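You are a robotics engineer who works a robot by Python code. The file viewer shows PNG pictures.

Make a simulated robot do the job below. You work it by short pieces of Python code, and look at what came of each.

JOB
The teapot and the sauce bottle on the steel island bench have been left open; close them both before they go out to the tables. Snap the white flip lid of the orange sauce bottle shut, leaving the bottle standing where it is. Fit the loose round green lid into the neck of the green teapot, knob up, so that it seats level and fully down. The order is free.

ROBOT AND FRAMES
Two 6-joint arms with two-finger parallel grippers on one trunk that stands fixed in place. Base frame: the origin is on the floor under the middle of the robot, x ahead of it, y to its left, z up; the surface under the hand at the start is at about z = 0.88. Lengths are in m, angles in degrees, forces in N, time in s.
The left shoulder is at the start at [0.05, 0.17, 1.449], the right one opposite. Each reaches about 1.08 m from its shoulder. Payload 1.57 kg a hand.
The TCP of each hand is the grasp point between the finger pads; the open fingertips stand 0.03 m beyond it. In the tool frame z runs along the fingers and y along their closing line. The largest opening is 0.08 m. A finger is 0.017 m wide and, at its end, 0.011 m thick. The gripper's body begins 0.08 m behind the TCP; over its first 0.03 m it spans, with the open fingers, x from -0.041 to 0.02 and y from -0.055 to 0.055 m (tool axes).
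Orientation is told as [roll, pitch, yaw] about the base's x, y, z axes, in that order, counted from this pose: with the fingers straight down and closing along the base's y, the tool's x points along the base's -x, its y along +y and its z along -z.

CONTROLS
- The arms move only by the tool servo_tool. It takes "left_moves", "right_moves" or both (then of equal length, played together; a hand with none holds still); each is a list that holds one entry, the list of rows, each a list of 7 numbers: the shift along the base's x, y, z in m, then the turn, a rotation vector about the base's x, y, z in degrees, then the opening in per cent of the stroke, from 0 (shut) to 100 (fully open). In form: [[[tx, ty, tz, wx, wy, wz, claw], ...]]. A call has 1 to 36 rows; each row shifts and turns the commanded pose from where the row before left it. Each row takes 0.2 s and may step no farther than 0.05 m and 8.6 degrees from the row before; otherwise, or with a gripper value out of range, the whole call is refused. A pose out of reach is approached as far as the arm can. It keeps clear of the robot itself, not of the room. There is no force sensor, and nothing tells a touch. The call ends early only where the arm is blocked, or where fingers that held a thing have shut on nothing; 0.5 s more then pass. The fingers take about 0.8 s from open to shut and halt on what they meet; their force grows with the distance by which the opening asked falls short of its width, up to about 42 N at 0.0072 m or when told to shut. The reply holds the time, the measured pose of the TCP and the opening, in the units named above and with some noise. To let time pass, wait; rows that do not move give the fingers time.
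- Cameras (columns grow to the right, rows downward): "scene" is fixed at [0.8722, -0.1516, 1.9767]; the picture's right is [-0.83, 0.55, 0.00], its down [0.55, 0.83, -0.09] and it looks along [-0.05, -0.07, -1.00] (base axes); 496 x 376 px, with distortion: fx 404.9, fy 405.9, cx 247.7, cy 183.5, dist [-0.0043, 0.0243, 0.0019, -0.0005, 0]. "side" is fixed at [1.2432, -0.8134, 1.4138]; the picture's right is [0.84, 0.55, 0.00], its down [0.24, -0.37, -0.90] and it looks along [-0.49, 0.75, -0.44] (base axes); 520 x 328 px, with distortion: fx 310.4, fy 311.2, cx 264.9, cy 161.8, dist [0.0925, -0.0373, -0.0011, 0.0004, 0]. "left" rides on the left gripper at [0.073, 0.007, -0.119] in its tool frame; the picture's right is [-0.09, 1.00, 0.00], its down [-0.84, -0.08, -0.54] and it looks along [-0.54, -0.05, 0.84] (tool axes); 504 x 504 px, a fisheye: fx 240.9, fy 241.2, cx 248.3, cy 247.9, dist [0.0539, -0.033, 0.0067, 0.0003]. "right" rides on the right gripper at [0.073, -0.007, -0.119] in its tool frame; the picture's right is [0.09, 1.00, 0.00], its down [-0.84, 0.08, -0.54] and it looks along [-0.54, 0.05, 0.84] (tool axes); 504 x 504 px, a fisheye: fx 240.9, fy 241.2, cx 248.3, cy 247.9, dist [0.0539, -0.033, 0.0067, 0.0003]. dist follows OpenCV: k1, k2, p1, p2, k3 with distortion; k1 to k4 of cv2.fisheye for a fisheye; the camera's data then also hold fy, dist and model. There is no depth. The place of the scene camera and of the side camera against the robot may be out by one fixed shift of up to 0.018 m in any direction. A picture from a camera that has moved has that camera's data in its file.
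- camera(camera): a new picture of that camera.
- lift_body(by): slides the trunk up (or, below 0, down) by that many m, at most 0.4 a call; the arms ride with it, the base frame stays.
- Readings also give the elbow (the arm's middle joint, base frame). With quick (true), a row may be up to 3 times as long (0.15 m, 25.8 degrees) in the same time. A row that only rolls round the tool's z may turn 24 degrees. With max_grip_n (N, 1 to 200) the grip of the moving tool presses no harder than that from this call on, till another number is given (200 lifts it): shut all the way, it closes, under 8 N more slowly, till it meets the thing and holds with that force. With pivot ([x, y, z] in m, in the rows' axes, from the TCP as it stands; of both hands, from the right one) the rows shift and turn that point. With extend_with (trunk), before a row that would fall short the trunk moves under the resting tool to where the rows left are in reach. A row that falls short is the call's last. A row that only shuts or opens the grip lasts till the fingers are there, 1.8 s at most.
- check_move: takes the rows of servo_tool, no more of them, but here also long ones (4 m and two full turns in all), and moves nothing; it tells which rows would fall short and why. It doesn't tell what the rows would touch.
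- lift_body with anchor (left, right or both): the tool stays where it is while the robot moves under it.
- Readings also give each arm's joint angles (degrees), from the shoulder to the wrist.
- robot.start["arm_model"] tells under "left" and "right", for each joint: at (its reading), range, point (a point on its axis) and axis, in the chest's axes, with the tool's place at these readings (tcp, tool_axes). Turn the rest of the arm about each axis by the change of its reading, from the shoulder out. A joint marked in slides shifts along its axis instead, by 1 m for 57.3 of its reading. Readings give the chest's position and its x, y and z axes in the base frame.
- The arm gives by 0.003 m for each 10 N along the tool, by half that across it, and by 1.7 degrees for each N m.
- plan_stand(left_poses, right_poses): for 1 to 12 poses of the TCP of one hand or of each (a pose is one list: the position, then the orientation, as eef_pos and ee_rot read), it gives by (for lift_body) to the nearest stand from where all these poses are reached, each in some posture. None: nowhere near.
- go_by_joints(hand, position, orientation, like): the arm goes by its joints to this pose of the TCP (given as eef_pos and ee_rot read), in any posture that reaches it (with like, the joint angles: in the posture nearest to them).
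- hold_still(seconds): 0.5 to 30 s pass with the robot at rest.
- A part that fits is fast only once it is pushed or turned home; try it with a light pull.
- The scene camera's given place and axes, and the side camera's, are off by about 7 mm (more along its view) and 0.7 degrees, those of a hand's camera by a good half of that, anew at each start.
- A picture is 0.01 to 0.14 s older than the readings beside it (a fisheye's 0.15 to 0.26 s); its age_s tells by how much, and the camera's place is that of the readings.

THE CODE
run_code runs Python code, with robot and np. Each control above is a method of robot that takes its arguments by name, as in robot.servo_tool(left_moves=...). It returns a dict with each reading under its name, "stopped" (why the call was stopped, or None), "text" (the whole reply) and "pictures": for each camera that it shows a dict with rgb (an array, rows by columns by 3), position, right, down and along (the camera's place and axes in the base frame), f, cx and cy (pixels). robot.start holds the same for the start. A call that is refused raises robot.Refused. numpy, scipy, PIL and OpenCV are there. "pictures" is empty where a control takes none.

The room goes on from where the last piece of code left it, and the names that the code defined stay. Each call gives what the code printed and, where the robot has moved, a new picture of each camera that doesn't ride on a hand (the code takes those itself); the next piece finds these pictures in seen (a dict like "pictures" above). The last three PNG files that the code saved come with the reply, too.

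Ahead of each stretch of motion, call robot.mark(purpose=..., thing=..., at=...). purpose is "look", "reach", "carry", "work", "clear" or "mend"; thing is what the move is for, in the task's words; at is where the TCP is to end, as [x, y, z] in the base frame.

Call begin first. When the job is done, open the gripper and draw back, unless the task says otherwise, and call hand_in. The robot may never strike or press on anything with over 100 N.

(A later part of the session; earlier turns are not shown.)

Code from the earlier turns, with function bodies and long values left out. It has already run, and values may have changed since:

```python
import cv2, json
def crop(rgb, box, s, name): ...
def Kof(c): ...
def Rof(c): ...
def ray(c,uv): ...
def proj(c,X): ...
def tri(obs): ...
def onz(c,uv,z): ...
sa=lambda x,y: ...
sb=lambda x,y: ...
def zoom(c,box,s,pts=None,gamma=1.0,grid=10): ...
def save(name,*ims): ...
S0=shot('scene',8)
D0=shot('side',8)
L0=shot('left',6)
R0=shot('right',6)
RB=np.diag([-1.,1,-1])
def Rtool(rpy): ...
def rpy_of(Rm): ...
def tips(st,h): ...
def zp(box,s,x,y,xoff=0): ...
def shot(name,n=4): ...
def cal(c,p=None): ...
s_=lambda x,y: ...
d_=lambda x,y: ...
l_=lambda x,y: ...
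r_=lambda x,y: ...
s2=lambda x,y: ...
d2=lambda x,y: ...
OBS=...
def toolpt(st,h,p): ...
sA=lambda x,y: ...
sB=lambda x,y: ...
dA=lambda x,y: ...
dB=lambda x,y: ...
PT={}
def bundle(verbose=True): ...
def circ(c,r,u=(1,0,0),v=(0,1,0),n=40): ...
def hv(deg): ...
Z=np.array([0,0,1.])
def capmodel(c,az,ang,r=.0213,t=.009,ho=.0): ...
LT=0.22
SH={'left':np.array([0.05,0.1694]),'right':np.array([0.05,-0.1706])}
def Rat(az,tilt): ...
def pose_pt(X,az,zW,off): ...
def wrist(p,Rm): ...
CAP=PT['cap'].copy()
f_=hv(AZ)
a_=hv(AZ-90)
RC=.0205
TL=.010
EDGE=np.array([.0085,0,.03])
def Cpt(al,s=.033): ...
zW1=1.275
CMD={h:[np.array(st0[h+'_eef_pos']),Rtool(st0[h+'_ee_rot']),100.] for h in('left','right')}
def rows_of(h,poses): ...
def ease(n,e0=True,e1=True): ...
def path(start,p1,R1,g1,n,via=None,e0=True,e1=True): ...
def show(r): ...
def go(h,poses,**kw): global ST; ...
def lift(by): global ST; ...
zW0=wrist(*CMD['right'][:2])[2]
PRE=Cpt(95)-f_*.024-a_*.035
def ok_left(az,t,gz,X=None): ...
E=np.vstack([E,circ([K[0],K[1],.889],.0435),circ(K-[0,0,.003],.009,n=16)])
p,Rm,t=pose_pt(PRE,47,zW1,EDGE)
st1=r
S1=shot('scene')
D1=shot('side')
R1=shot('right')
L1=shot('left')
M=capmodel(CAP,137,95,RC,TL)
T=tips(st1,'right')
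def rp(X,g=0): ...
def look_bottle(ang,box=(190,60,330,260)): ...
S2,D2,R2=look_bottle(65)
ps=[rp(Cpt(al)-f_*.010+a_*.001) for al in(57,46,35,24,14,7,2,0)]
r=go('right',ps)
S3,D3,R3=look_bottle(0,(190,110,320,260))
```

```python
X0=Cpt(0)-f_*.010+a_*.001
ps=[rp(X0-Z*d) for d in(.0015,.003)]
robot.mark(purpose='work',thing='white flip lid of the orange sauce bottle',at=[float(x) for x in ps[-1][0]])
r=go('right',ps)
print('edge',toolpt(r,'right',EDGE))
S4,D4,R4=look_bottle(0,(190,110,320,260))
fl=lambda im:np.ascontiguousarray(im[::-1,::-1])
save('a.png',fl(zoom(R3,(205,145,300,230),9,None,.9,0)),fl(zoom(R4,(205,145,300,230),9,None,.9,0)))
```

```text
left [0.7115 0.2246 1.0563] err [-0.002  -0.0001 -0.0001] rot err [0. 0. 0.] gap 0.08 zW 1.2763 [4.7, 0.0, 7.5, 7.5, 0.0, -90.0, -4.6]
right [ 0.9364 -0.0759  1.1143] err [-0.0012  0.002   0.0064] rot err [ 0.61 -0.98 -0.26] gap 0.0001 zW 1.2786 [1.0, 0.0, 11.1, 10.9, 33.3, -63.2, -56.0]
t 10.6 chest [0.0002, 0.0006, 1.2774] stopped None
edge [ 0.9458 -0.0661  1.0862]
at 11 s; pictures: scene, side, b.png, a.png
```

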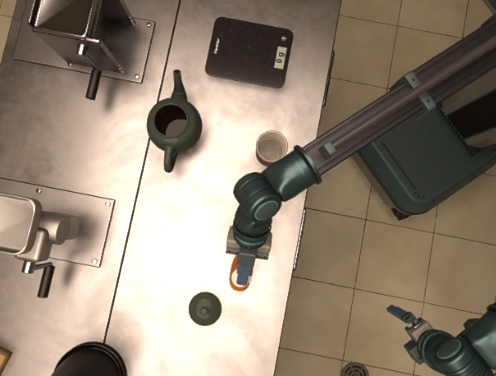

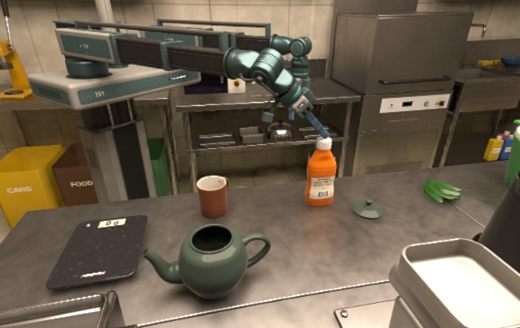

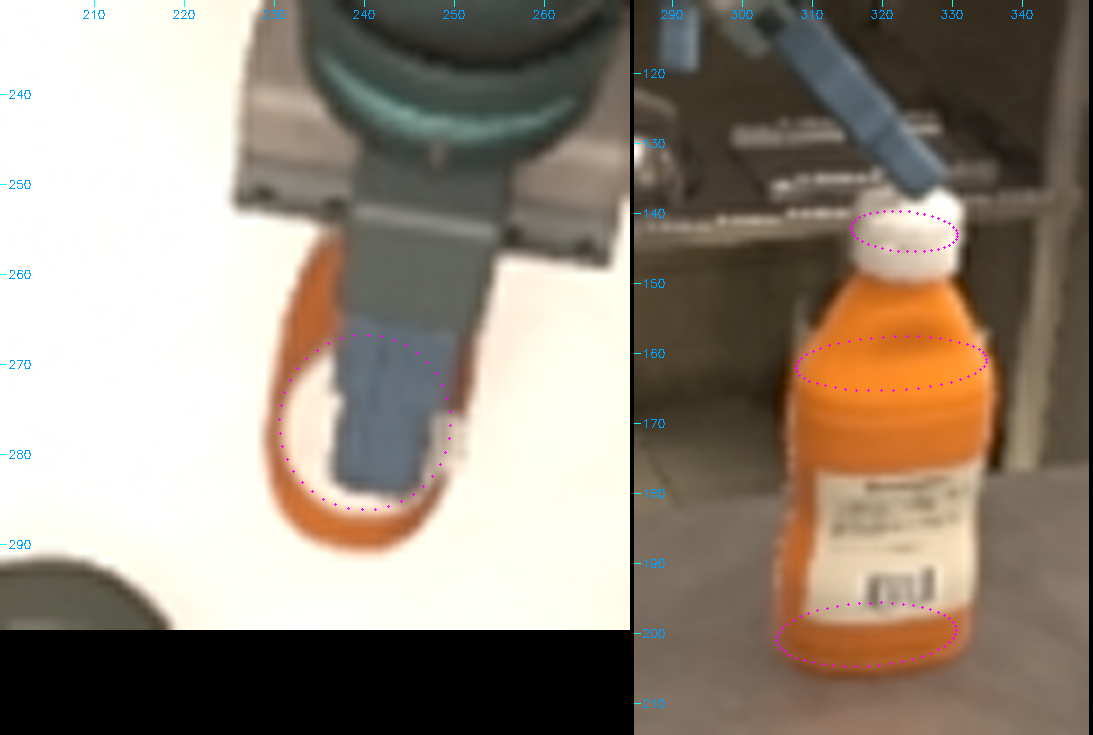

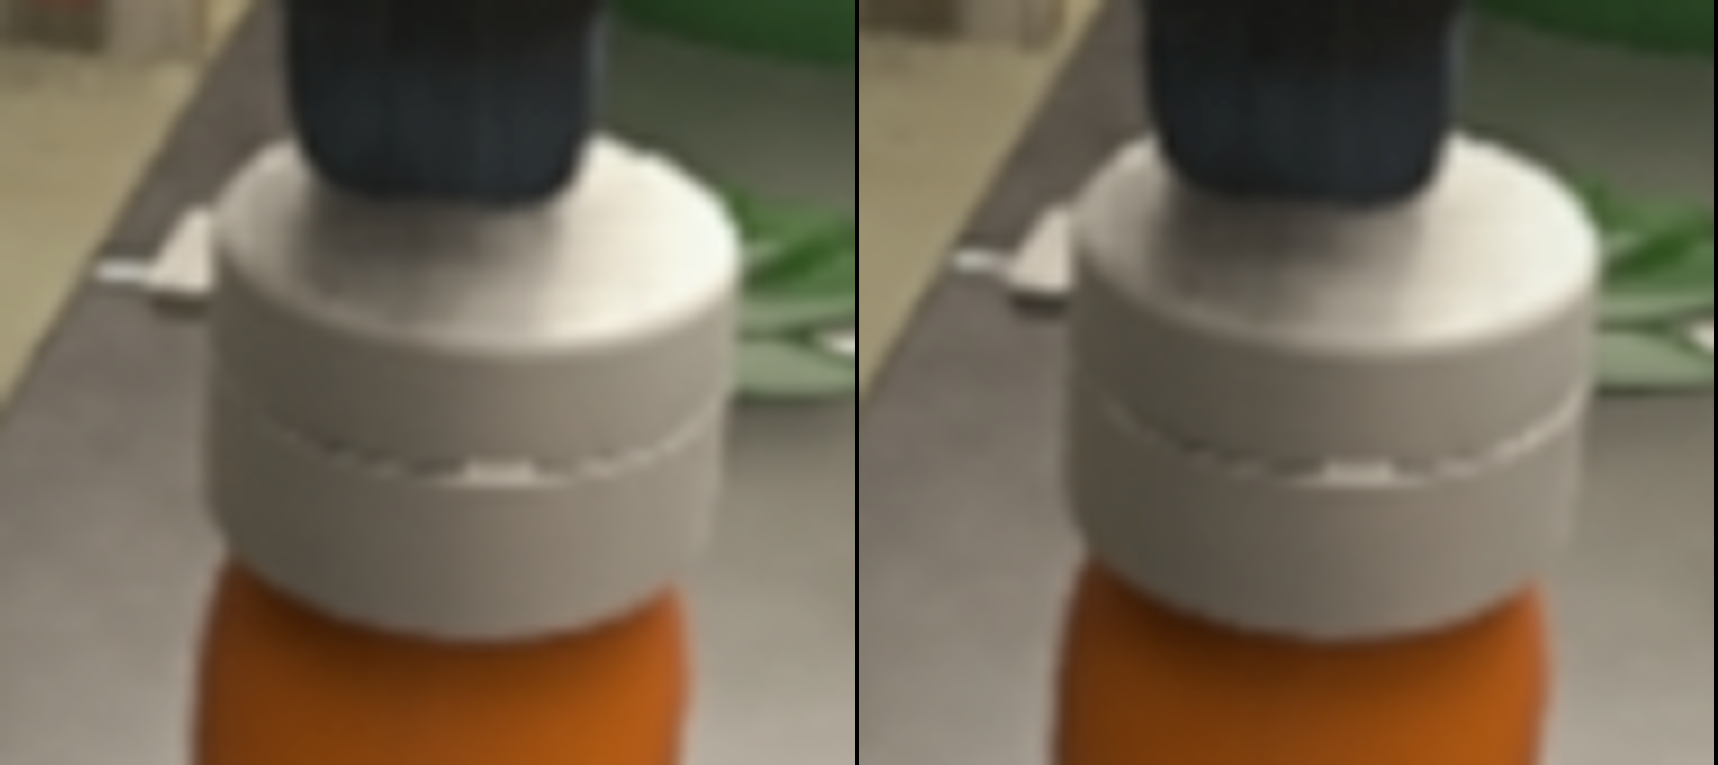

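```python
ps=[rp(X0+Z*dz-a_*da) for dz,da in((.002,0),(.009,0),(.018,.004),(.025,.011))]
robot.mark(purpose='clear',thing='white flip lid of the orange sauce bottle',at=[float(x) for x in ps[-1][0]])
r=go('right',ps)
S5,D5,R5=look_bottle(0,(190,90,320,240)); L5=shot('left',6); st5=r
save('a.png',fl(zoom(R4,(205,145,300,230),9,None,.9,0)),fl(zoom(R5,(205,120,300,205),9,None,.9,0)))
save('c.png',fl(zoom(R5,(140,20,340,230),5,None,.9,0)),zoom(L5,(0,100,300,400),3,None,.9,50))
```

```text
left [0.7115 0.2232 1.0553] err [-0.002  -0.0015 -0.0011] rot err [0.  0.1 0. ] gap 0.08 zW 1.2753 [4.7, 0.0, 7.5, 7.5, 0.0, -90.0, -4.7]
right [ 0.9264 -0.0881  1.135 ] err [-0.0007  0.0011  0.0016] rot err [ 0.26 -0.24 -0.3 ] gap 0.0001 zW 1.2755 [3.2, 0.0, 10.4, 10.2, 42.6, -60.2, -61.7]
t 11.9 chest [0.0018, -0.0002, 1.2777] stopped None
at 12 s; pictures: scene, side, b.png, a.png, c.png
```

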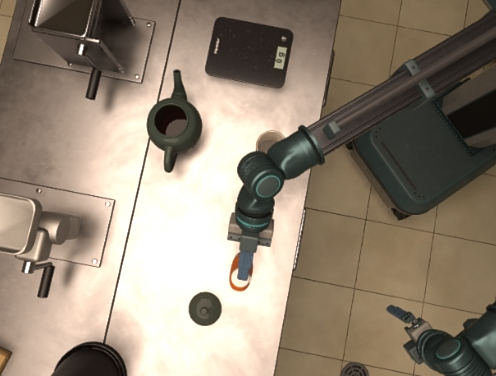

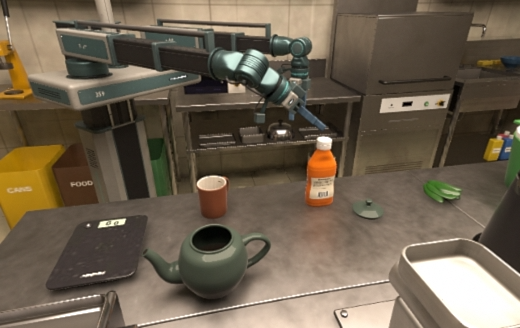

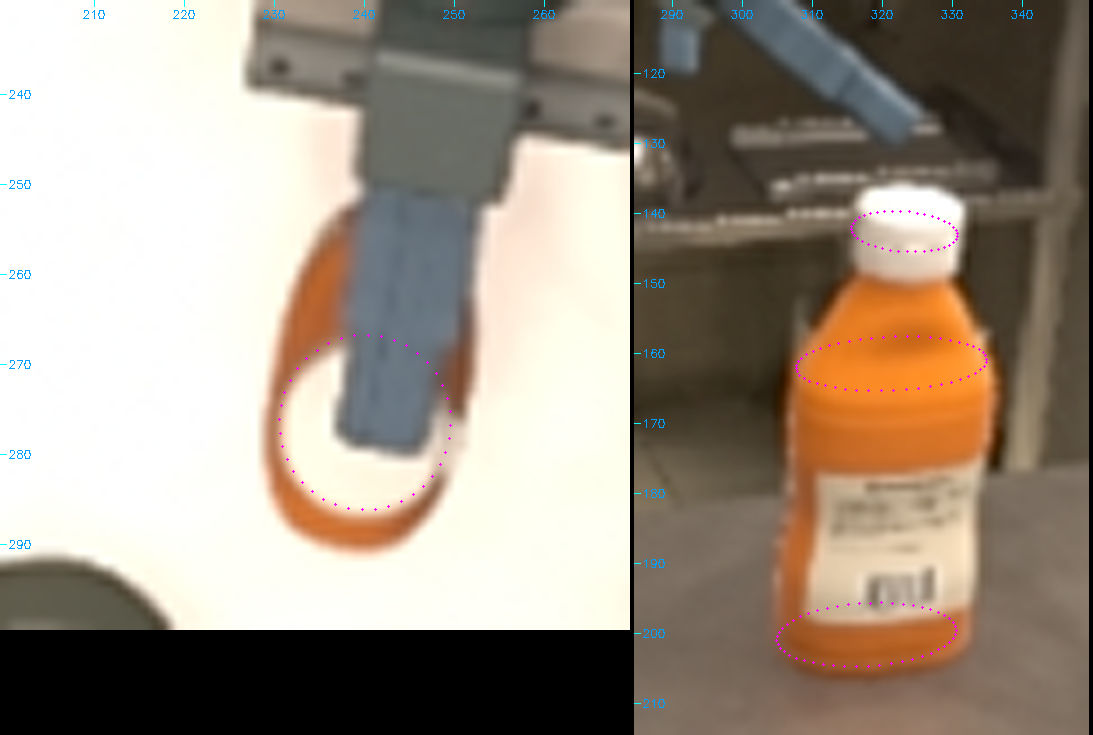

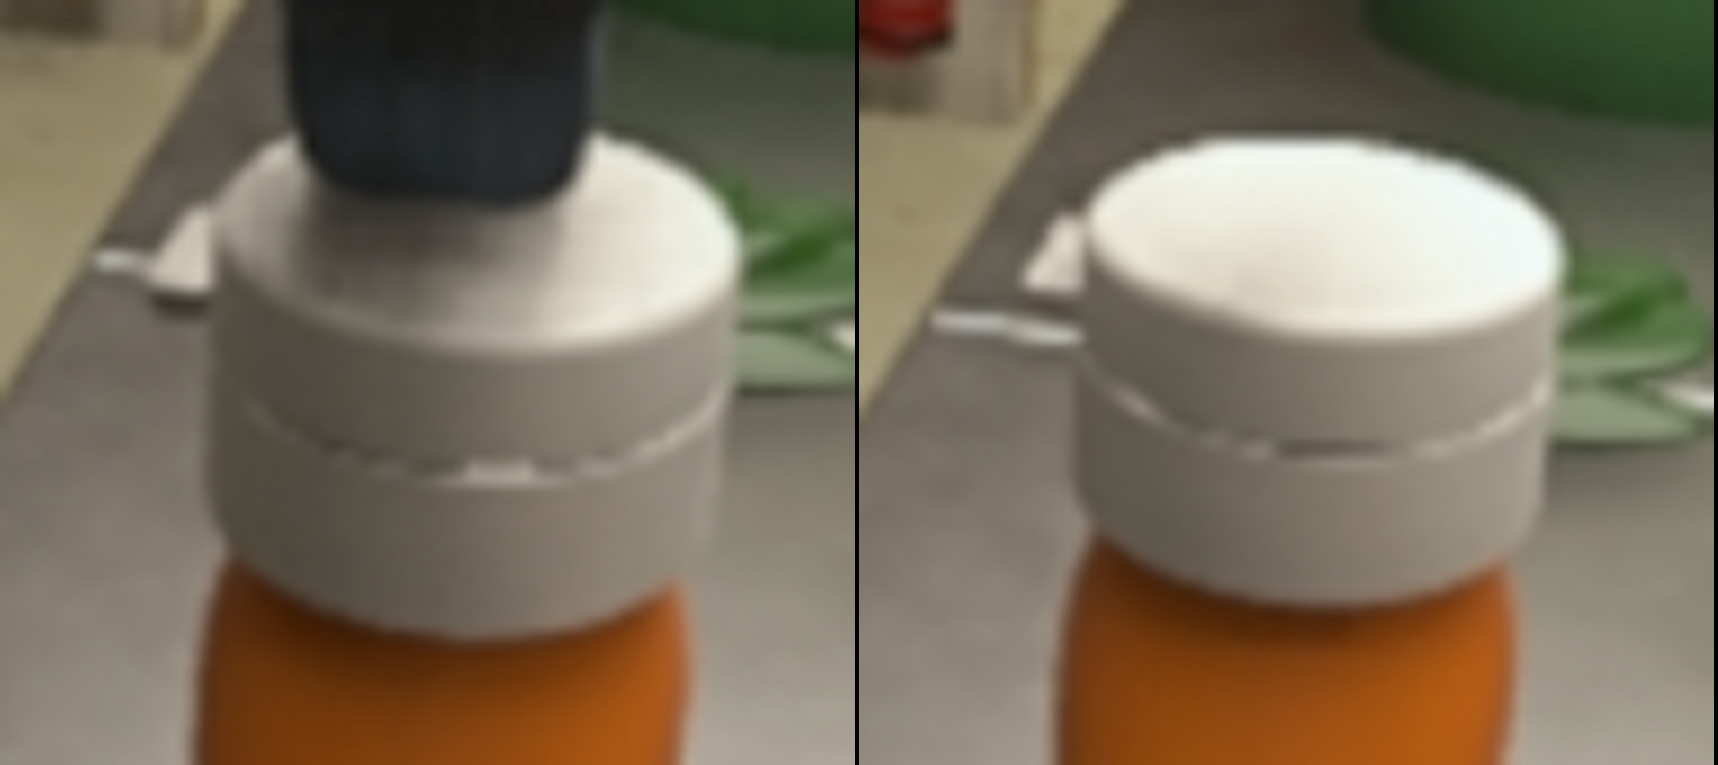

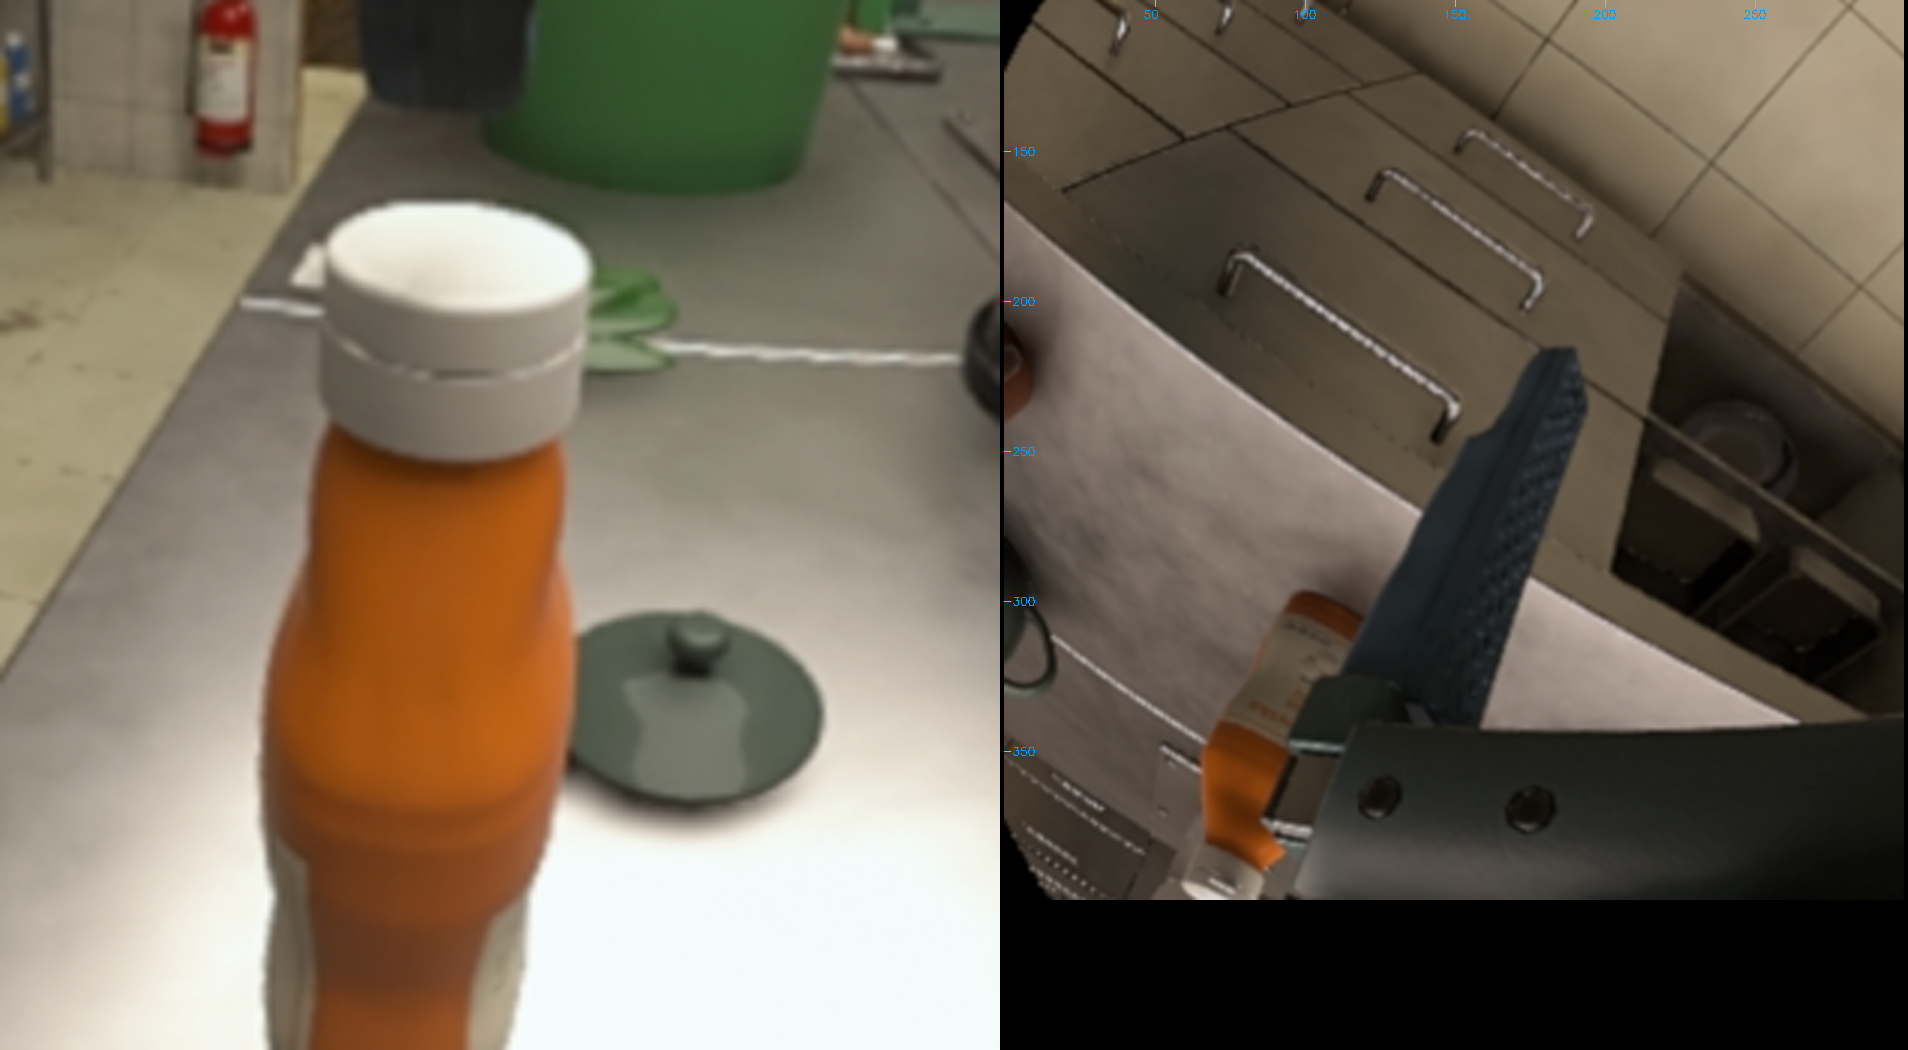

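```python
OBS['knob'].append((R2,zp((190,60),5,699-553,999-797),1.2))
OBS['noz'].append((R2,zp((190,60),5,699-203,999-428),1.5))
OBS['noz'].append((R1,zp((210,150),7,732,336),1.5))
bundle(False); print(PT['knob'],PT['neck'],PT['noz'])
K=PT['knob']; G=np.array([0,0,.023]); AZL=-35
zWl=wrist(*CMD['left'][:2])[2]
Rl=Rat(AZL,63); pl=K-hv(AZL)*.04-Rl@G; pl[2]=zWl+Rl[2,2]*LT
Rr=Rat(0,80); pr=np.array([.39,-.52,zW1])+Rr[:,2]*LT
psl=path(CMD['left'],pl,Rl,50,15); psr=path(CMD['right'],pr,Rr,100,15)
rl,rr=rows_of('left',psl),rows_of('right',psr)
print(np.linalg.norm(np.array(rl)[:,:3],axis=1).max(),np.linalg.norm(np.array(rr)[:,:3],axis=1).max(),np.linalg.norm(np.array(rl)[:,3:6],axis=1).max())
t=robot.check_move(left_moves=[rl],right_moves=[rr])['text']; print(t)
if 'every row is in reach' in t:
    robot.mark(purpose='reach',thing='loose round green lid',at=[float(x) for x in pl])
    r=robot.servo_tool(left_moves=[rl],right_moves=[rr]); CMD['left']=psl[-1];CMD['right']=psr[-1]; show(r); st6=r
    S6=shot('scene');D6=shot('side');L6=shot('left',6);R6=shot('right',6)
    save('a.png',fl(zoom(L6,(0,0,504,504),2,None,.8,0)),fl(zoom(R6,(0,0,504,504),2,None,.8,0)))
    u,v=proj(cal(L6),K).astype(int); print(u,v, proj(cal(L6),CAP))
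```

```text
[ 1.0849 -0.0358  0.9143] [ 0.887  -0.4667  0.9923] [ 0.9482 -0.0705  1.0788]
0.033676674494283056 0.04200530620098952 5.454782877586824
every row is in reach
left [ 1.0334 -0.001   1.1754] err [-0.0019  0.0002 -0.0011] rot err [-0.23 -0.09  0.13] gap 0.0411 zW 1.2746 [-4.1, 0.0, 12.1, 12.1, 45.4, -40.0, -52.8]
right [ 0.605  -0.5188  1.2378] err [-0.0017  0.0012  0.001 ] rot err [ 0.2  -0.2   0.18] gap 0.0781 zW 1.2752 [46.0, 0.0, 2.5, 2.3, 76.8, -46.9, -80.7]
t 16.0 chest [0.002, -0.001, 1.2762] stopped None
234 2 [67.0528 96.954 ]
at 16 s; pictures: scene, side
```

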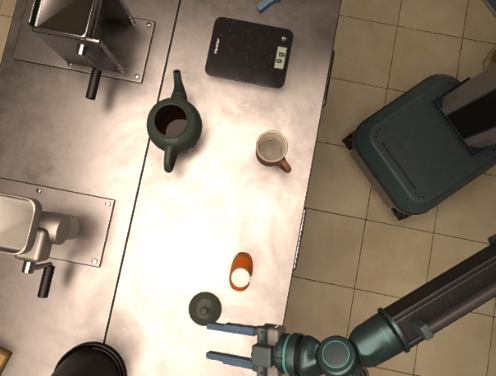

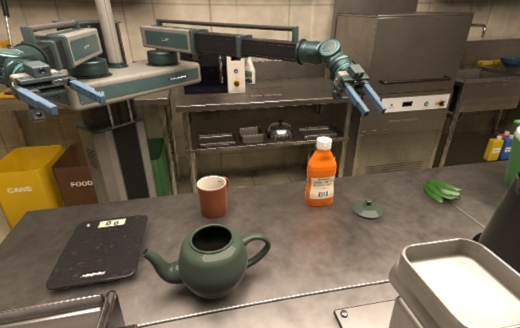

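```python
save('a.png',fl(L6['rgb']),fl(R6['rgb']))
bo=np.array([CAP[0],CAP[1],0])+np.outer(np.sign(np.cos(np.linspace(0,6.28,80)))*np.abs(np.cos(np.linspace(0,6.28,80)))**.8*.043,a_)+np.outer(np.sign(np.sin(np.linspace(0,6.28,80)))*np.abs(np.sin(np.linspace(0,6.28,80)))**.8*.027,f_)
def clr(p,Rm):
    pts=[p+Rm@[x,-.044,z] for x in(-.02,.02) for z in np.linspace(-.11,-.07,5)]+[p+Rm@[0,-.042,z] for z in np.linspace(-.25,.03,29)]
    return np.min(np.linalg.norm(np.array(pts)[:,None,:2]-bo[None,:,:2],axis=2))
print('clear now',clr(*CMD['left'][:2]))
for az in(-35,-37):
    Rm=Rat(az,58); print(az,clr(K-Rm@G,Rm))
Bp=np.array([toolpt(st6,'left',[0,y,z]) for y in(-.044,.044) for z in np.linspace(-.25,.03,29)])
save('b.png',zoom(S6,(190,290,400,376),5,proj(cal(S6),np.vstack([Bp,tips(st6,'left')])),.8))
save('c.png',zoom(D6,(0,10,220,140),5,proj(cal(D6),np.vstack([R6['position'],tips(st6,'right')])),.8))
print(R6['position'],L6['position'])
```

```text
clear now 0.022497235837206062
-35 0.020328634765375442
-37 0.023498325318371135
[ 0.4767 -0.5244  1.1862] [0.9219 0.083  1.1637]
at 16 s; pictures: a.png, b.png, c.png
```

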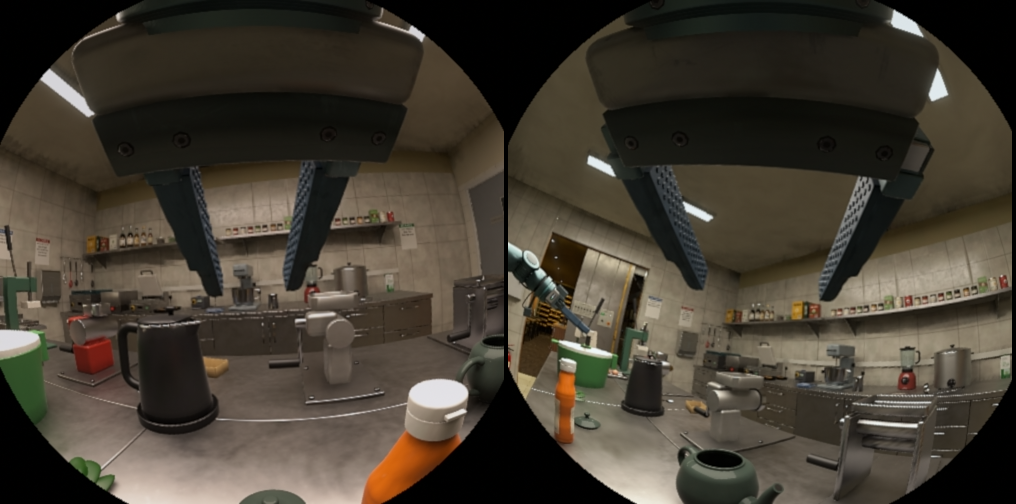

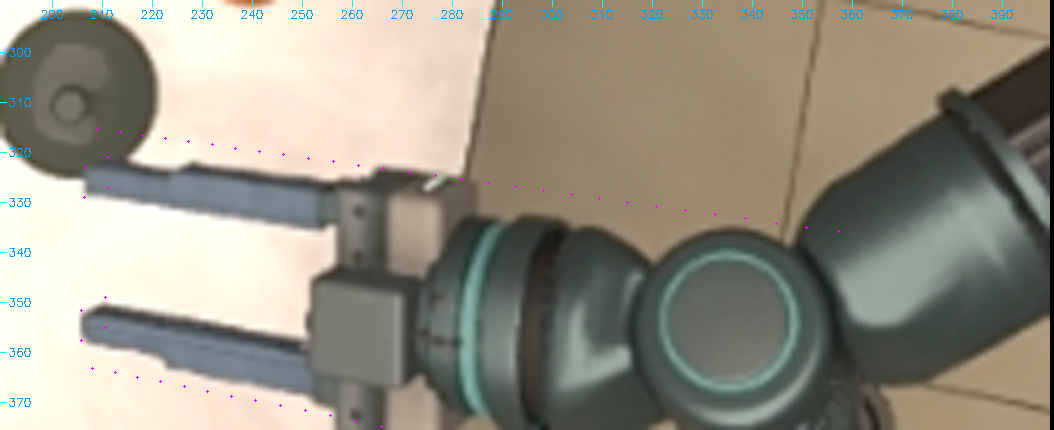

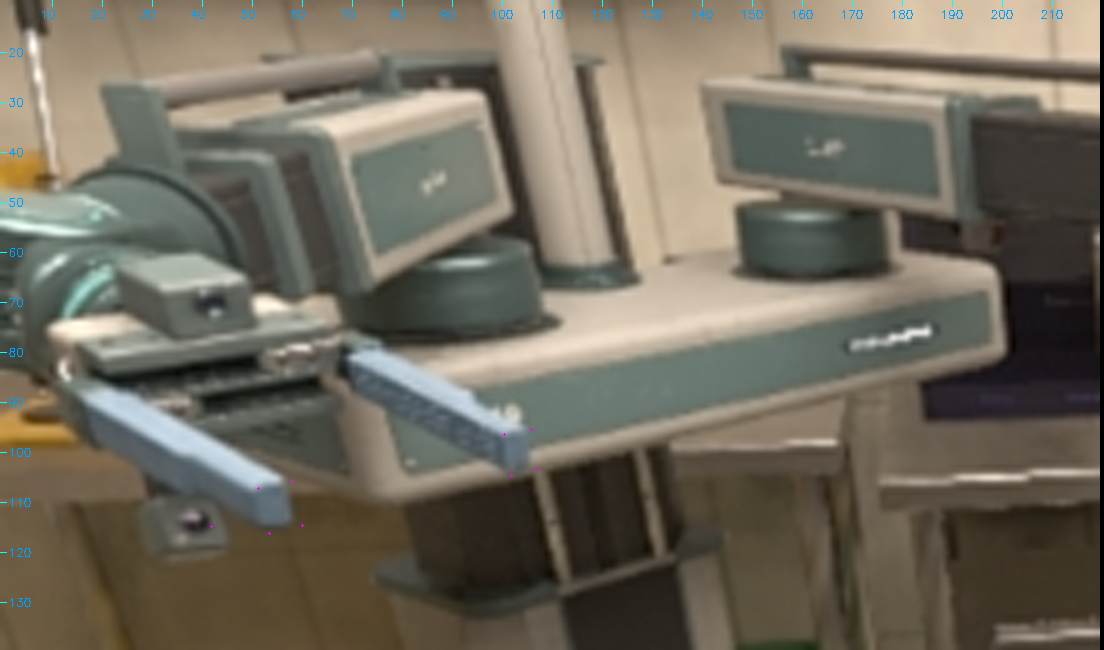

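```python
robot.mark(purpose='reach',thing='loose round green lid',at=[float(x) for x in CMD['left'][0]+[0,0,-.231]])
st7=lift(-.231)
S7=shot('scene',6);D7=shot('side',6);L7=shot('left',10);R7=shot('right',8)
T=tips(st7,'left')
M=np.vstack([circ([K[0],K[1],.888],.0425),circ(K-[0,0,.003],.009,n=16),T])
save('a.png',zoom(L7,(185,170,315,270),9,proj(cal(L7),M),.7))
save('b.png',zoom(S7,(180,270,280,345),8,proj(cal(S7),M),.8),zoom(D7,(310,150,390,225),8,proj(cal(D7),M),.8))
save('c.png',fl(L7['rgb']),fl(R7['rgb']))
print(L7['position'])
```

```text
left [ 1.0334 -0.0007  0.9458] err [-0.0019  0.0005  0.0003] rot err [-0.11  0.08 -0.07] gap 0.0411 zW 1.0457 [-4.1, 0.0, 12.1, 12.1, 45.4, -40.0, -52.9]
right [ 0.605  -0.5191  1.0084] err [-0.0017  0.0009  0.0026] rot err [ 0.22 -0.3  -0.02] gap 0.0781 zW 1.0455 [46.0, 0.0, 2.5, 2.3, 76.9, -46.8, -80.7]
t 19.2 chest [0.0006, -0.0004, 1.0466] stopped None
[0.9225 0.0842 0.9324]
at 19 s; pictures: scene, side, a.png, b.png, c.png
```

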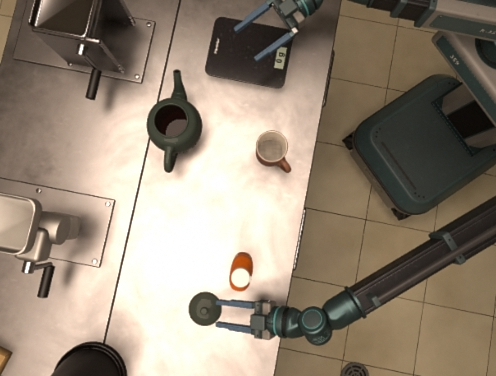

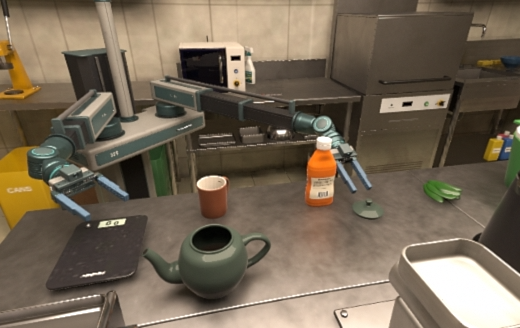

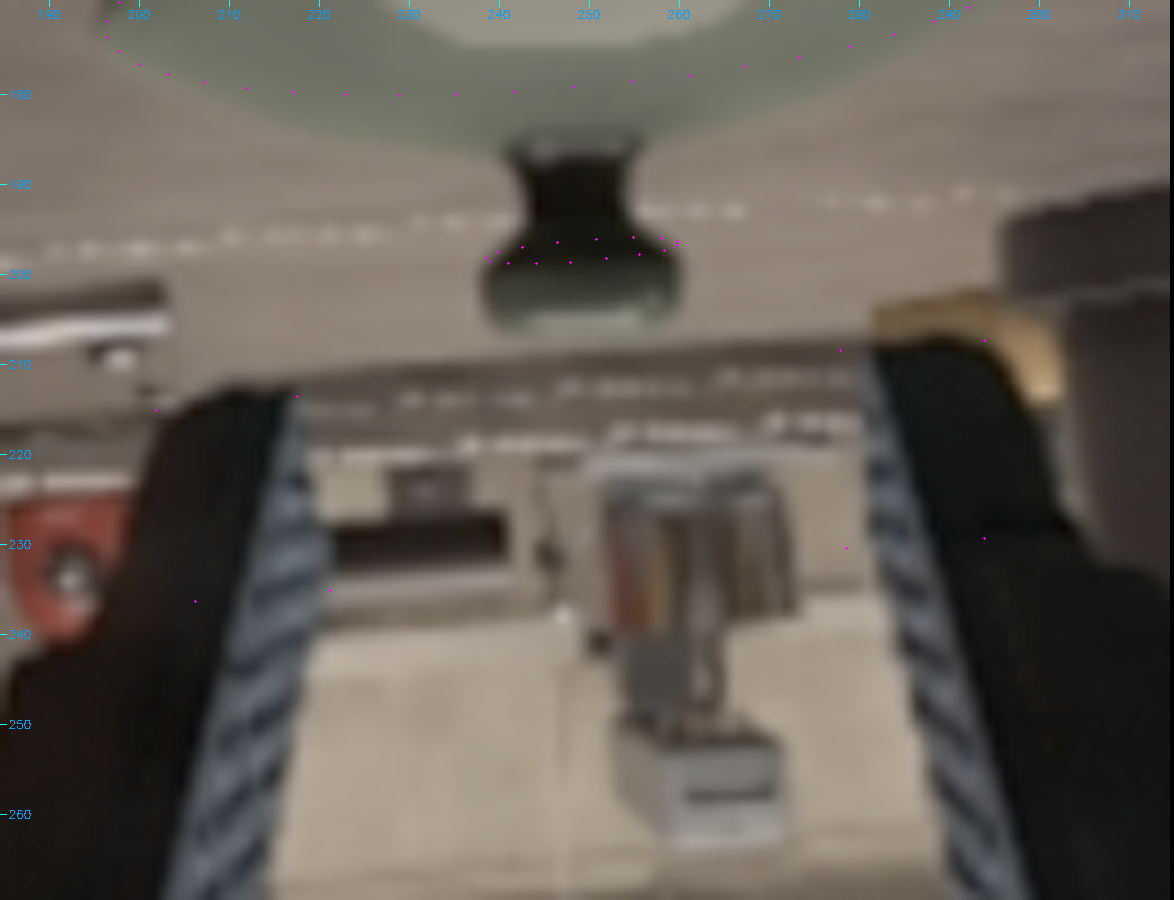

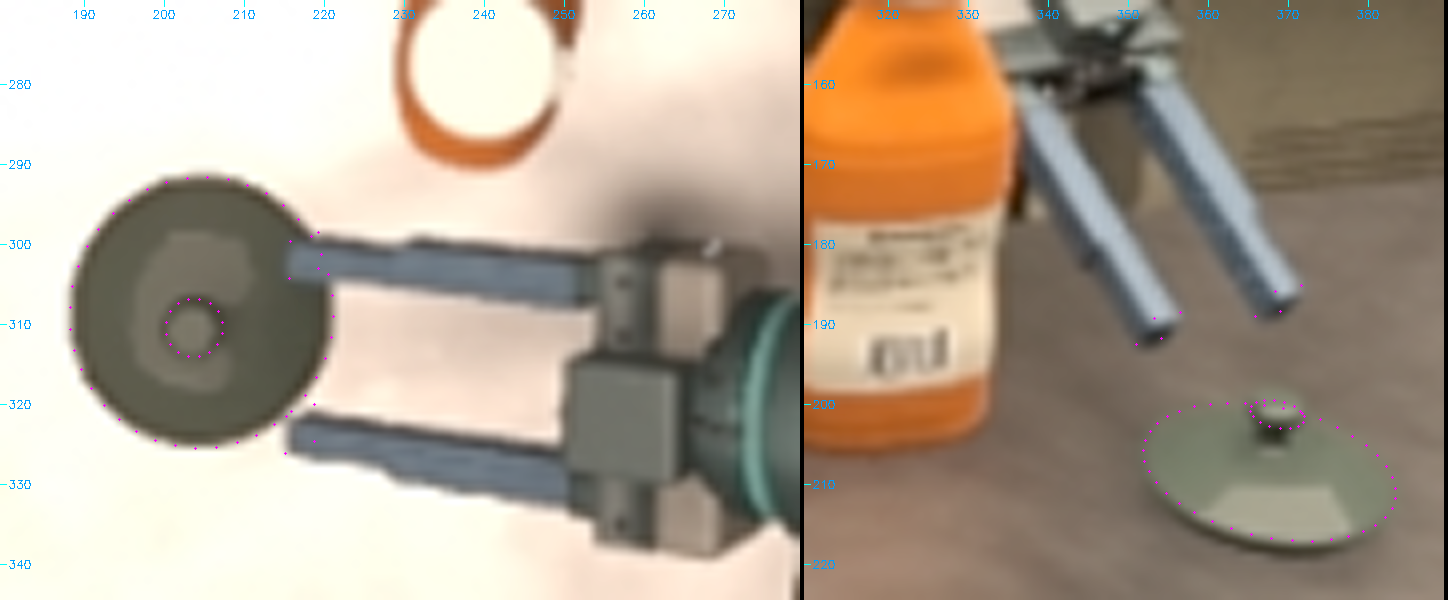

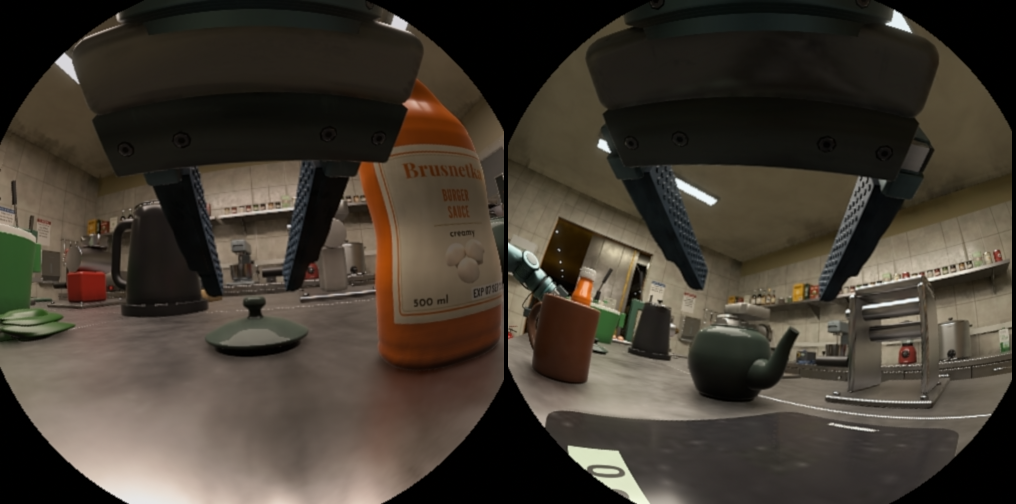

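```python
def rectify(c,O,u,v,ru,rv,res=.0002,gamma=.7,tick=.005):
    "picture resampled on the plane O+a*u+b*v; a to the right, b upward"
    A,B=np.meshgrid(np.arange(ru[0],ru[1],res),np.arange(rv[1],rv[0],-res))
    X=np.array(O)+A.reshape(-1,1)*u+B.reshape(-1,1)*v
    uv=proj(cal(c),X).astype(np.float32).reshape(A.shape+(2,))
    im=cv2.remap(c['rgb'],uv[...,0].copy(),uv[...,1].copy(),cv2.INTER_CUBIC); im=(255*(im/255.)**gamma).astype(np.uint8)
    for b in np.arange(np.ceil(rv[0]/tick)*tick,rv[1],tick):
        y=int(round((rv[1]-b)/res)); cv2.putText(im,'%d'%round(b*1000),(2,y+4),0,.38,(0,255,255),1)
        for a in np.arange(np.ceil(ru[0]/tick)*tick,ru[1],tick):
            x=int(round((a-ru[0])/res)); cv2.circle(im,(x,y),1 if abs(a)<1e-6 or abs(b)<1e-6 else 0,(255,255,0),-1)
    for a in np.arange(np.ceil(ru[0]/tick/2)*tick*2,ru[1],tick*2):
        cv2.putText(im,'%d'%round(a*1000),(int((a-ru[0])/res)-8,12),0,.38,(0,255,255),1)
    return im
O=np.array([K[0],K[1],0])
save('a.png',rectify(L7,O,hv(AZL-90),Z,(-.055,.055),(.86,.93),.0001))
N=PT['neck']
save('b.png',rectify(R7,[N[0],N[1],0],hv(8-90),Z,(-.08,.08),(.86,1.02),.00025),rectify(R6,N,hv(-125),hv(-35),(-.07,.07),(-.07,.07),.00025))
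save('c.png',rectify(S7,N,hv(-125),hv(-35),(-.07,.07),(-.07,.07),.00025),rectify(D7,N,hv(-125),hv(-35),(-.07,.07),(-.07,.07),.00025))
print(toolpt(st7,'left',[.073,.007,-.119]),L7['position'])
```

```text
[0.9235 0.085  0.9348] [0.9225 0.0842 0.9324]
at 19 s; pictures: a.png, b.png, c.png
```

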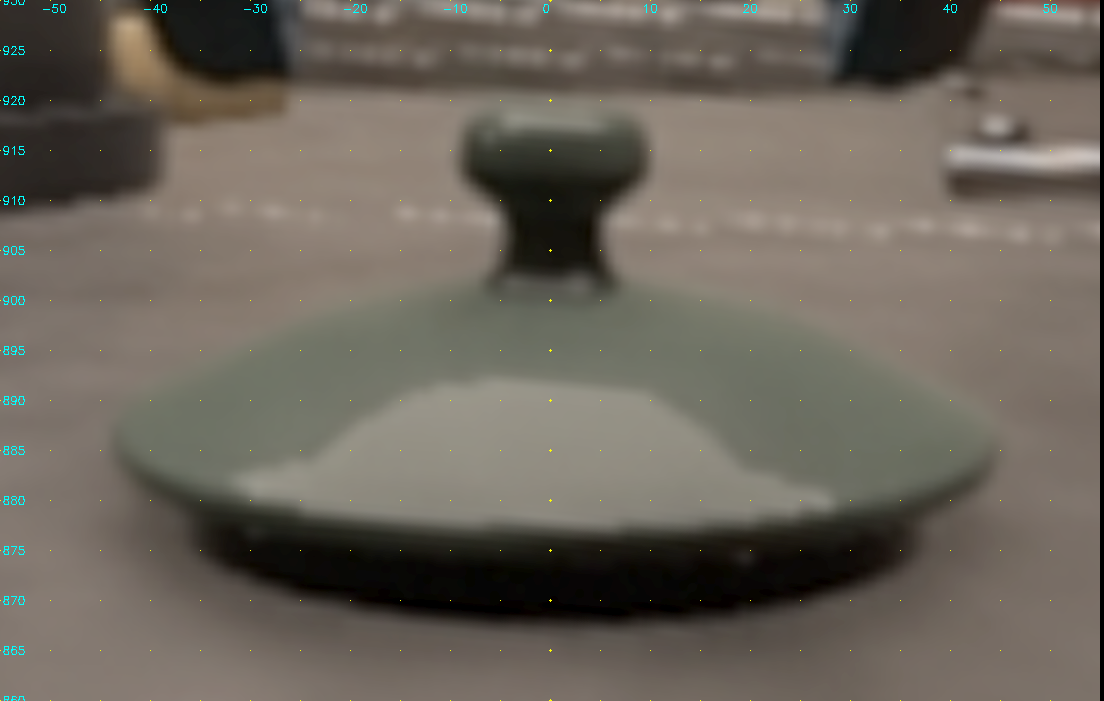

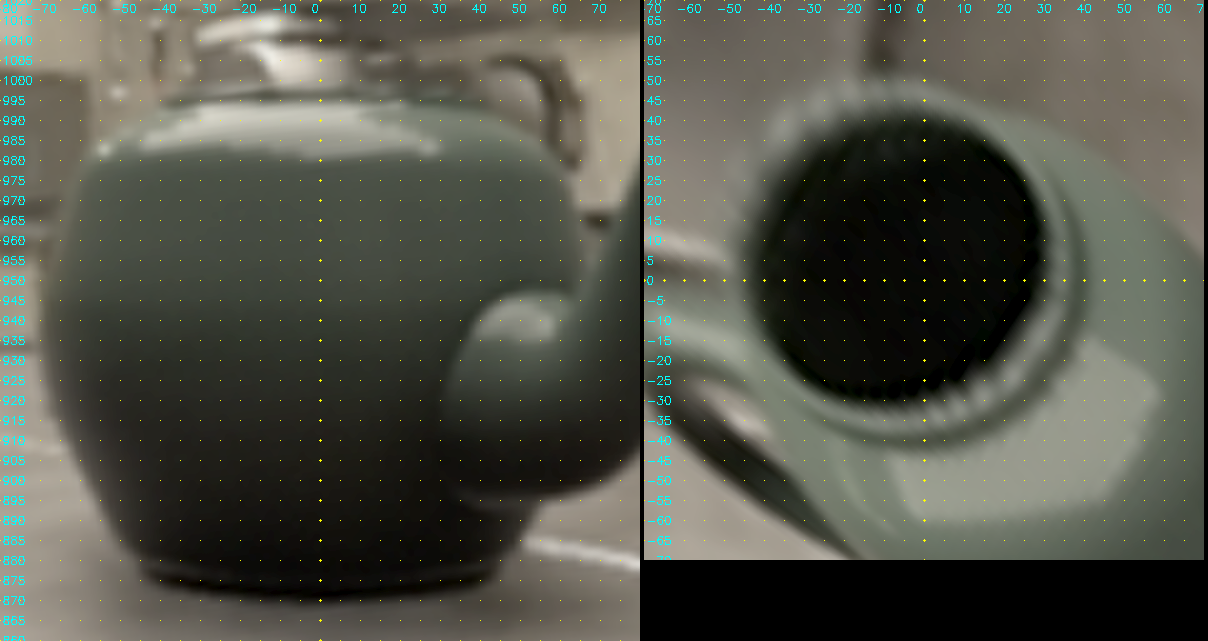

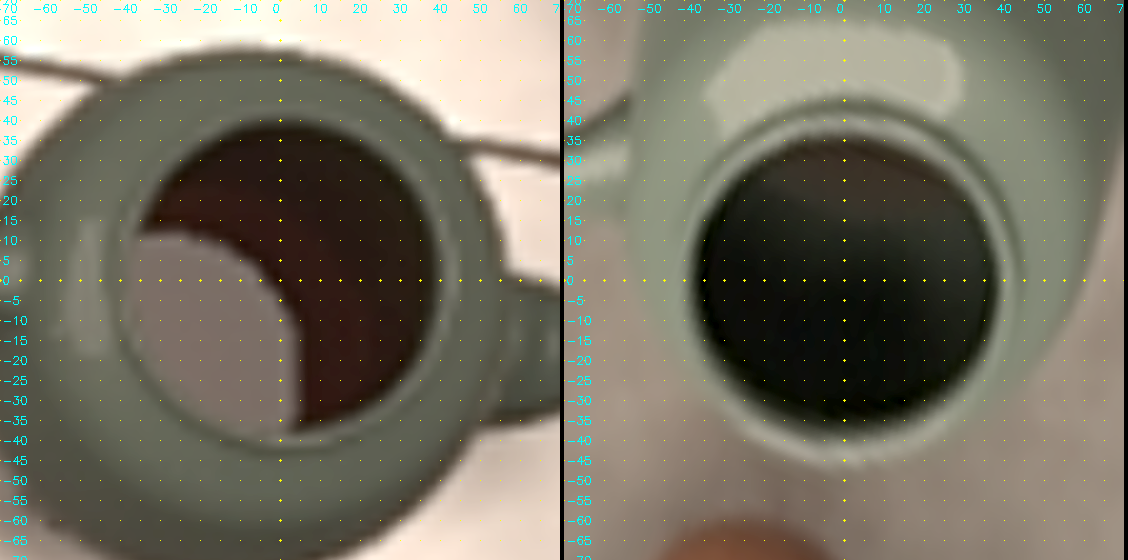

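```python
RCT={'left':Rof(L0)@RB}; RCT['right']=np.diag([-1.,1,1])@RCT['left']@np.diag([1.,-1,1])
OFF={'left':np.array([.073,.007,-.119]),'right':np.array([.073,-.007,-.119])}
def tool_of(c):
    Rm=Rof(c).T@RCT[c['name']]; return c['position']-Rm@OFF[c['name']],Rm
def tp(c,x):
    p,Rm=tool_of(c); return p+Rm@np.array(x)
for c in(L0,R0,L6,L7,R7): p,Rm=tool_of(c); print(p,rpy_of(Rm),wrist(p,Rm)[2])
print('cmd',CMD['left'][0],rpy_of(CMD['left'][1]))
l7=lambda x,y:zp((185,170),9,x,y)
KN=[(S0,sA(88,274),tp(R0,[0,-.046,.028]),1.2),(S0,sA(254,499),tp(R0,[0,.046,.028]),1.2),(S0,sB(768,168),tp(L0,[0,-.046,.028]),1.2),
    (D0,dA(241,591),tp(R0,[0,-.046,.029]),.8),(D0,dA(421,546),tp(R0,[0,.046,.029]),.8),(D0,dB(843,509),tp(L0,[0,-.046,.029]),.8),(D0,dB(921,479),tp(L0,[0,.046,.029]),.8),
    (R0,r_(604,517),tp(R0,[.0082,-.041,.0298]),1),(R0,r_(604,627),tp(R0,[-.0082,-.041,.0298]),1),(R0,r_(1204,570),tp(R0,[.0082,.041,.0298]),1),(R0,r_(1180,670),tp(R0,[-.0082,.041,.0298]),1),
    (L0,l_(951,329),tp(L0,[.0082,-.041,.0298]),1),(L0,l_(973,432),tp(L0,[-.0082,-.041,.0298]),1),
    (L0,zp((280,185),8,241,171),tp(L0,[.0082,.041,.0298]),1),(L0,zp((280,185),8,231,345),tp(L0,[-.0082,.041,.0298]),1),
    (S1,zp((190,215),9,227,431),tp(R1,[-.0082,0,.0298]),.6),(D1,zp((270,85),9,1217,489,724),tp(R1,[0,-.008,.0298]),.8),
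    (D6,zp((0,10),5,276,503),tp(R6,[0,-.045,.03]),1),(D6,zp((0,10),5,516,449),tp(R6,[0,.045,.03]),1),
    (S6,zp((190,290),5,86,178),tp(L6,[-.0082,-.0265,.0298]),.6),(S6,zp((190,290),5,82,326),tp(L6,[-.0082,.0265,.0298]),.6),
    (S7,zp((180,270),8,289,264),tp(L7,[-.0082,-.0265,.0298]),.6),(S7,zp((180,270),8,287,436),tp(L7,[-.0082,.0265,.0298]),.5),
    (D7,zp((310,150),8,1159,331,804),tp(L7,[0,-.026,.03]),.5),(D7,zp((310,150),8,1279,303,804),tp(L7,[0,.026,.03]),.5)]
OBS['knob']=[(S0,s2(191,571),.4),(D0,d2(1275,643),.6),(R2,zp((190,60),5,699-553,999-795),1.),(L7,l7(583,328),.6)]
nk=proj(cal(R6),N+hv(-125)*-.007+hv(-35)*.0055)
OBS['neck']=OBS['neck'][:3]+[(R6,nk,.5),(R7,proj(cal(R7),np.array([N[0],N[1],.994])+hv(8-90)*-.002),1.)]
bundle()
K=PT['knob']; N=PT['neck']
KH=onz(cal(L7),l7(581,272),0); d=ray(cal(L7),l7(581,272)); c0=cal(L7)['position']; KH=c0+d*np.linalg.norm((K-c0)[:2])/np.linalg.norm(d[:2]); print('knob head',KH)
```

```text
[0.7125 0.2228 1.2262] [0. 0. 0.] 1.4462
[ 0.5425 -0.3067  1.2259] [-0.0269  0.0029 -0.0058] 1.4458930348165038
[ 1.0321 -0.0023  1.175 ] [ -0.5974 -63.0998 -34.3372] 1.274527826270076
[ 1.0326 -0.0013  0.9435] [ -0.1158 -63.032  -34.8545] 1.0432710865611219
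[ 0.6061 -0.5174  1.0069] [  1.6057 -80.3031  -1.5586] 1.0438954687700557
cmd [ 1.0353 -0.0012  0.9455] [ -0. -63. -35.]
mug [ 0.7147 -0.279   0.973 ] [ 0.   0.1 -0.3  0.3 -0.1 -0.6  0.3  1.2]
btn [ 0.5085 -0.5147  0.8993] [ 0.  -0.2  0.2  0.1  0.   0. ]
d1 [ 0.5335 -0.507   0.8969] [ 0.2  0.4 -0.2  0.  -0.3  0.1]
d2 [ 0.5158 -0.4892  0.8987] [-0.1  0.2 -0.  -0.1 -0.2 -0.1]
d3 [ 0.5598 -0.4452  0.8984] [-0.2 -0.2 -0.1 -0.1  0.3 -0. ]
d4 [ 0.5775 -0.4629  0.896 ] [ 0.   0.1 -0.4  0.   0.2  0.2]
logo [ 0.6716 -0.5999  0.8974] [ 0.  -0.   0.2  0.  -0.2 -0.1]
neck [ 0.8869 -0.4651  0.9949] [-0.1 -0.1  0.5 -0.7  0.3  0.5  0.1 -0.6 -0.7  0.5]
spout [ 0.8073 -0.5601  0.9927] [-0.1  0.4 -0.3 -0.1]
noz [ 0.9471 -0.071   1.0794] [ 0.   0.1 -0.2  0.4  0.1 -1.2  0.2  0.2]
cap [ 0.9471 -0.0714  1.0727] [-0.  -0.3 -0.1 -0.6  0.9  0.2]
knob [ 1.0827 -0.0372  0.917 ] [ 0.2 -0.2  0.4 -0.3 -0.6  0.4 -0.  -0.1]
scene [ 1.2 -1. ]; scene [ 1.  -0.4]; scene [-0.7 -0.3]; side [ 0.6 -0.2]; side [0.6 0.1]; side [-0.9 -0.5]; side [-0.2 -0.3]; right [0.4 0. ]; right [ 0.8 -0.6]; right [-0.5  0.1]; right [-0.6  0.5]; left [-0.2  0.1]; left [0.1 0. ]; left [-0.4  0.1]; left [ 0.1 -0.4]; scene [-0.1  0.6]; side [-0.5 -0.3]; side [-0.1  0.7]; side [0.9 0.3]; scene [-0.3  0.2]; scene [-0.2 -0.2]; scene [ 0.2 -0.6]; scene [-0.1  0.2]; side [0.1 0.3]; side [0.2 0.4]; 
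shift [-0.0008 -0.0053 -0.0099]
scene [-0.0034 -0.0047  0.0211] [-0.3461 -0.2295 -0.5346]
side [-0.0038  0.0095  0.0012] [ 0.2278 -0.0657 -0.0349]
left [-0.0014 -0.0008 -0.0002] [ 0.102  -0.0796  0.2864]
right [-0.0007  0.001  -0.0006] [0.0729 0.052  0.163 ]
knob head [ 1.0828 -0.0371  0.9119]
at 19 s; pictures: none, as the robot has not moved
```

```python
d=ray(cal(L7),l7(581,287)); KH=c0+d*np.linalg.norm((K-c0)[:2])/np.linalg.norm(d[:2]); print('knob head',KH)
G=np.array([0,0,.0225])
def gerr(c): return CMD['left'][0]+CMD['left'][1]@G-tp(c,G)
e=gerr(L7); print(e)
zWl=wrist(*CMD['left'][:2])[2]
p,Rm,t=pose_pt(KH+e+[0,0,.0005],AZL,zWl,G); print(p,t,np.linalg.norm(wrist(p,Rm)[:2]-SH['left']))
robot.mark(purpose='reach',thing='loose round green lid',at=[float(x) for x in p])
r=go('left',path(CMD['left'],p,Rm,40,5))
S8=shot('scene',6);D8=shot('side',6);L8=shot('left',10)
print('grasp point',tp(L8,G),'to knob',KH-tp(L8,G))
O=np.array([K[0],K[1],0])
save('a.png',rectify(L8,O,hv(AZL-90),Z,(-.055,.055),(.86,.94),.0001))
save('b.png',zoom(S8,(180,280,250,340),10,proj(cal(S8),tp(L8,G)),.7),zoom(D8,(335,170,395,225),10,proj(cal(D8),tp(L8,G)),.8))
```

```text
knob head [ 1.0828 -0.0371  0.9133]
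[0.0028 0.0001 0.002 ]
[ 1.07   -0.0261  0.9279] 57.70515775871346 0.8721573245682517
left [ 1.068  -0.0268  0.9267] err [-0.002  -0.0007 -0.0012] rot err [ 0.12 -0.2   0.04] gap 0.032 zW 1.0439 [-5.9, 0.0, 13.4, 13.4, 37.5, -42.2, -46.2]
right [ 0.6051 -0.5192  1.0081] err [-0.0016  0.0008  0.0023] rot err [ 0.2  -0.4  -0.02] gap 0.0781 zW 1.0448 [46.0, 0.0, 2.5, 2.3, 76.8, -46.8, -80.7]
t 20.6 chest [0.0008, -0.0005, 1.0465] stopped None
grasp point [ 1.0838 -0.0378  0.915 ] to knob [-0.0011  0.0007 -0.0016]
at 21 s; pictures: scene, side, a.png, b.png
```

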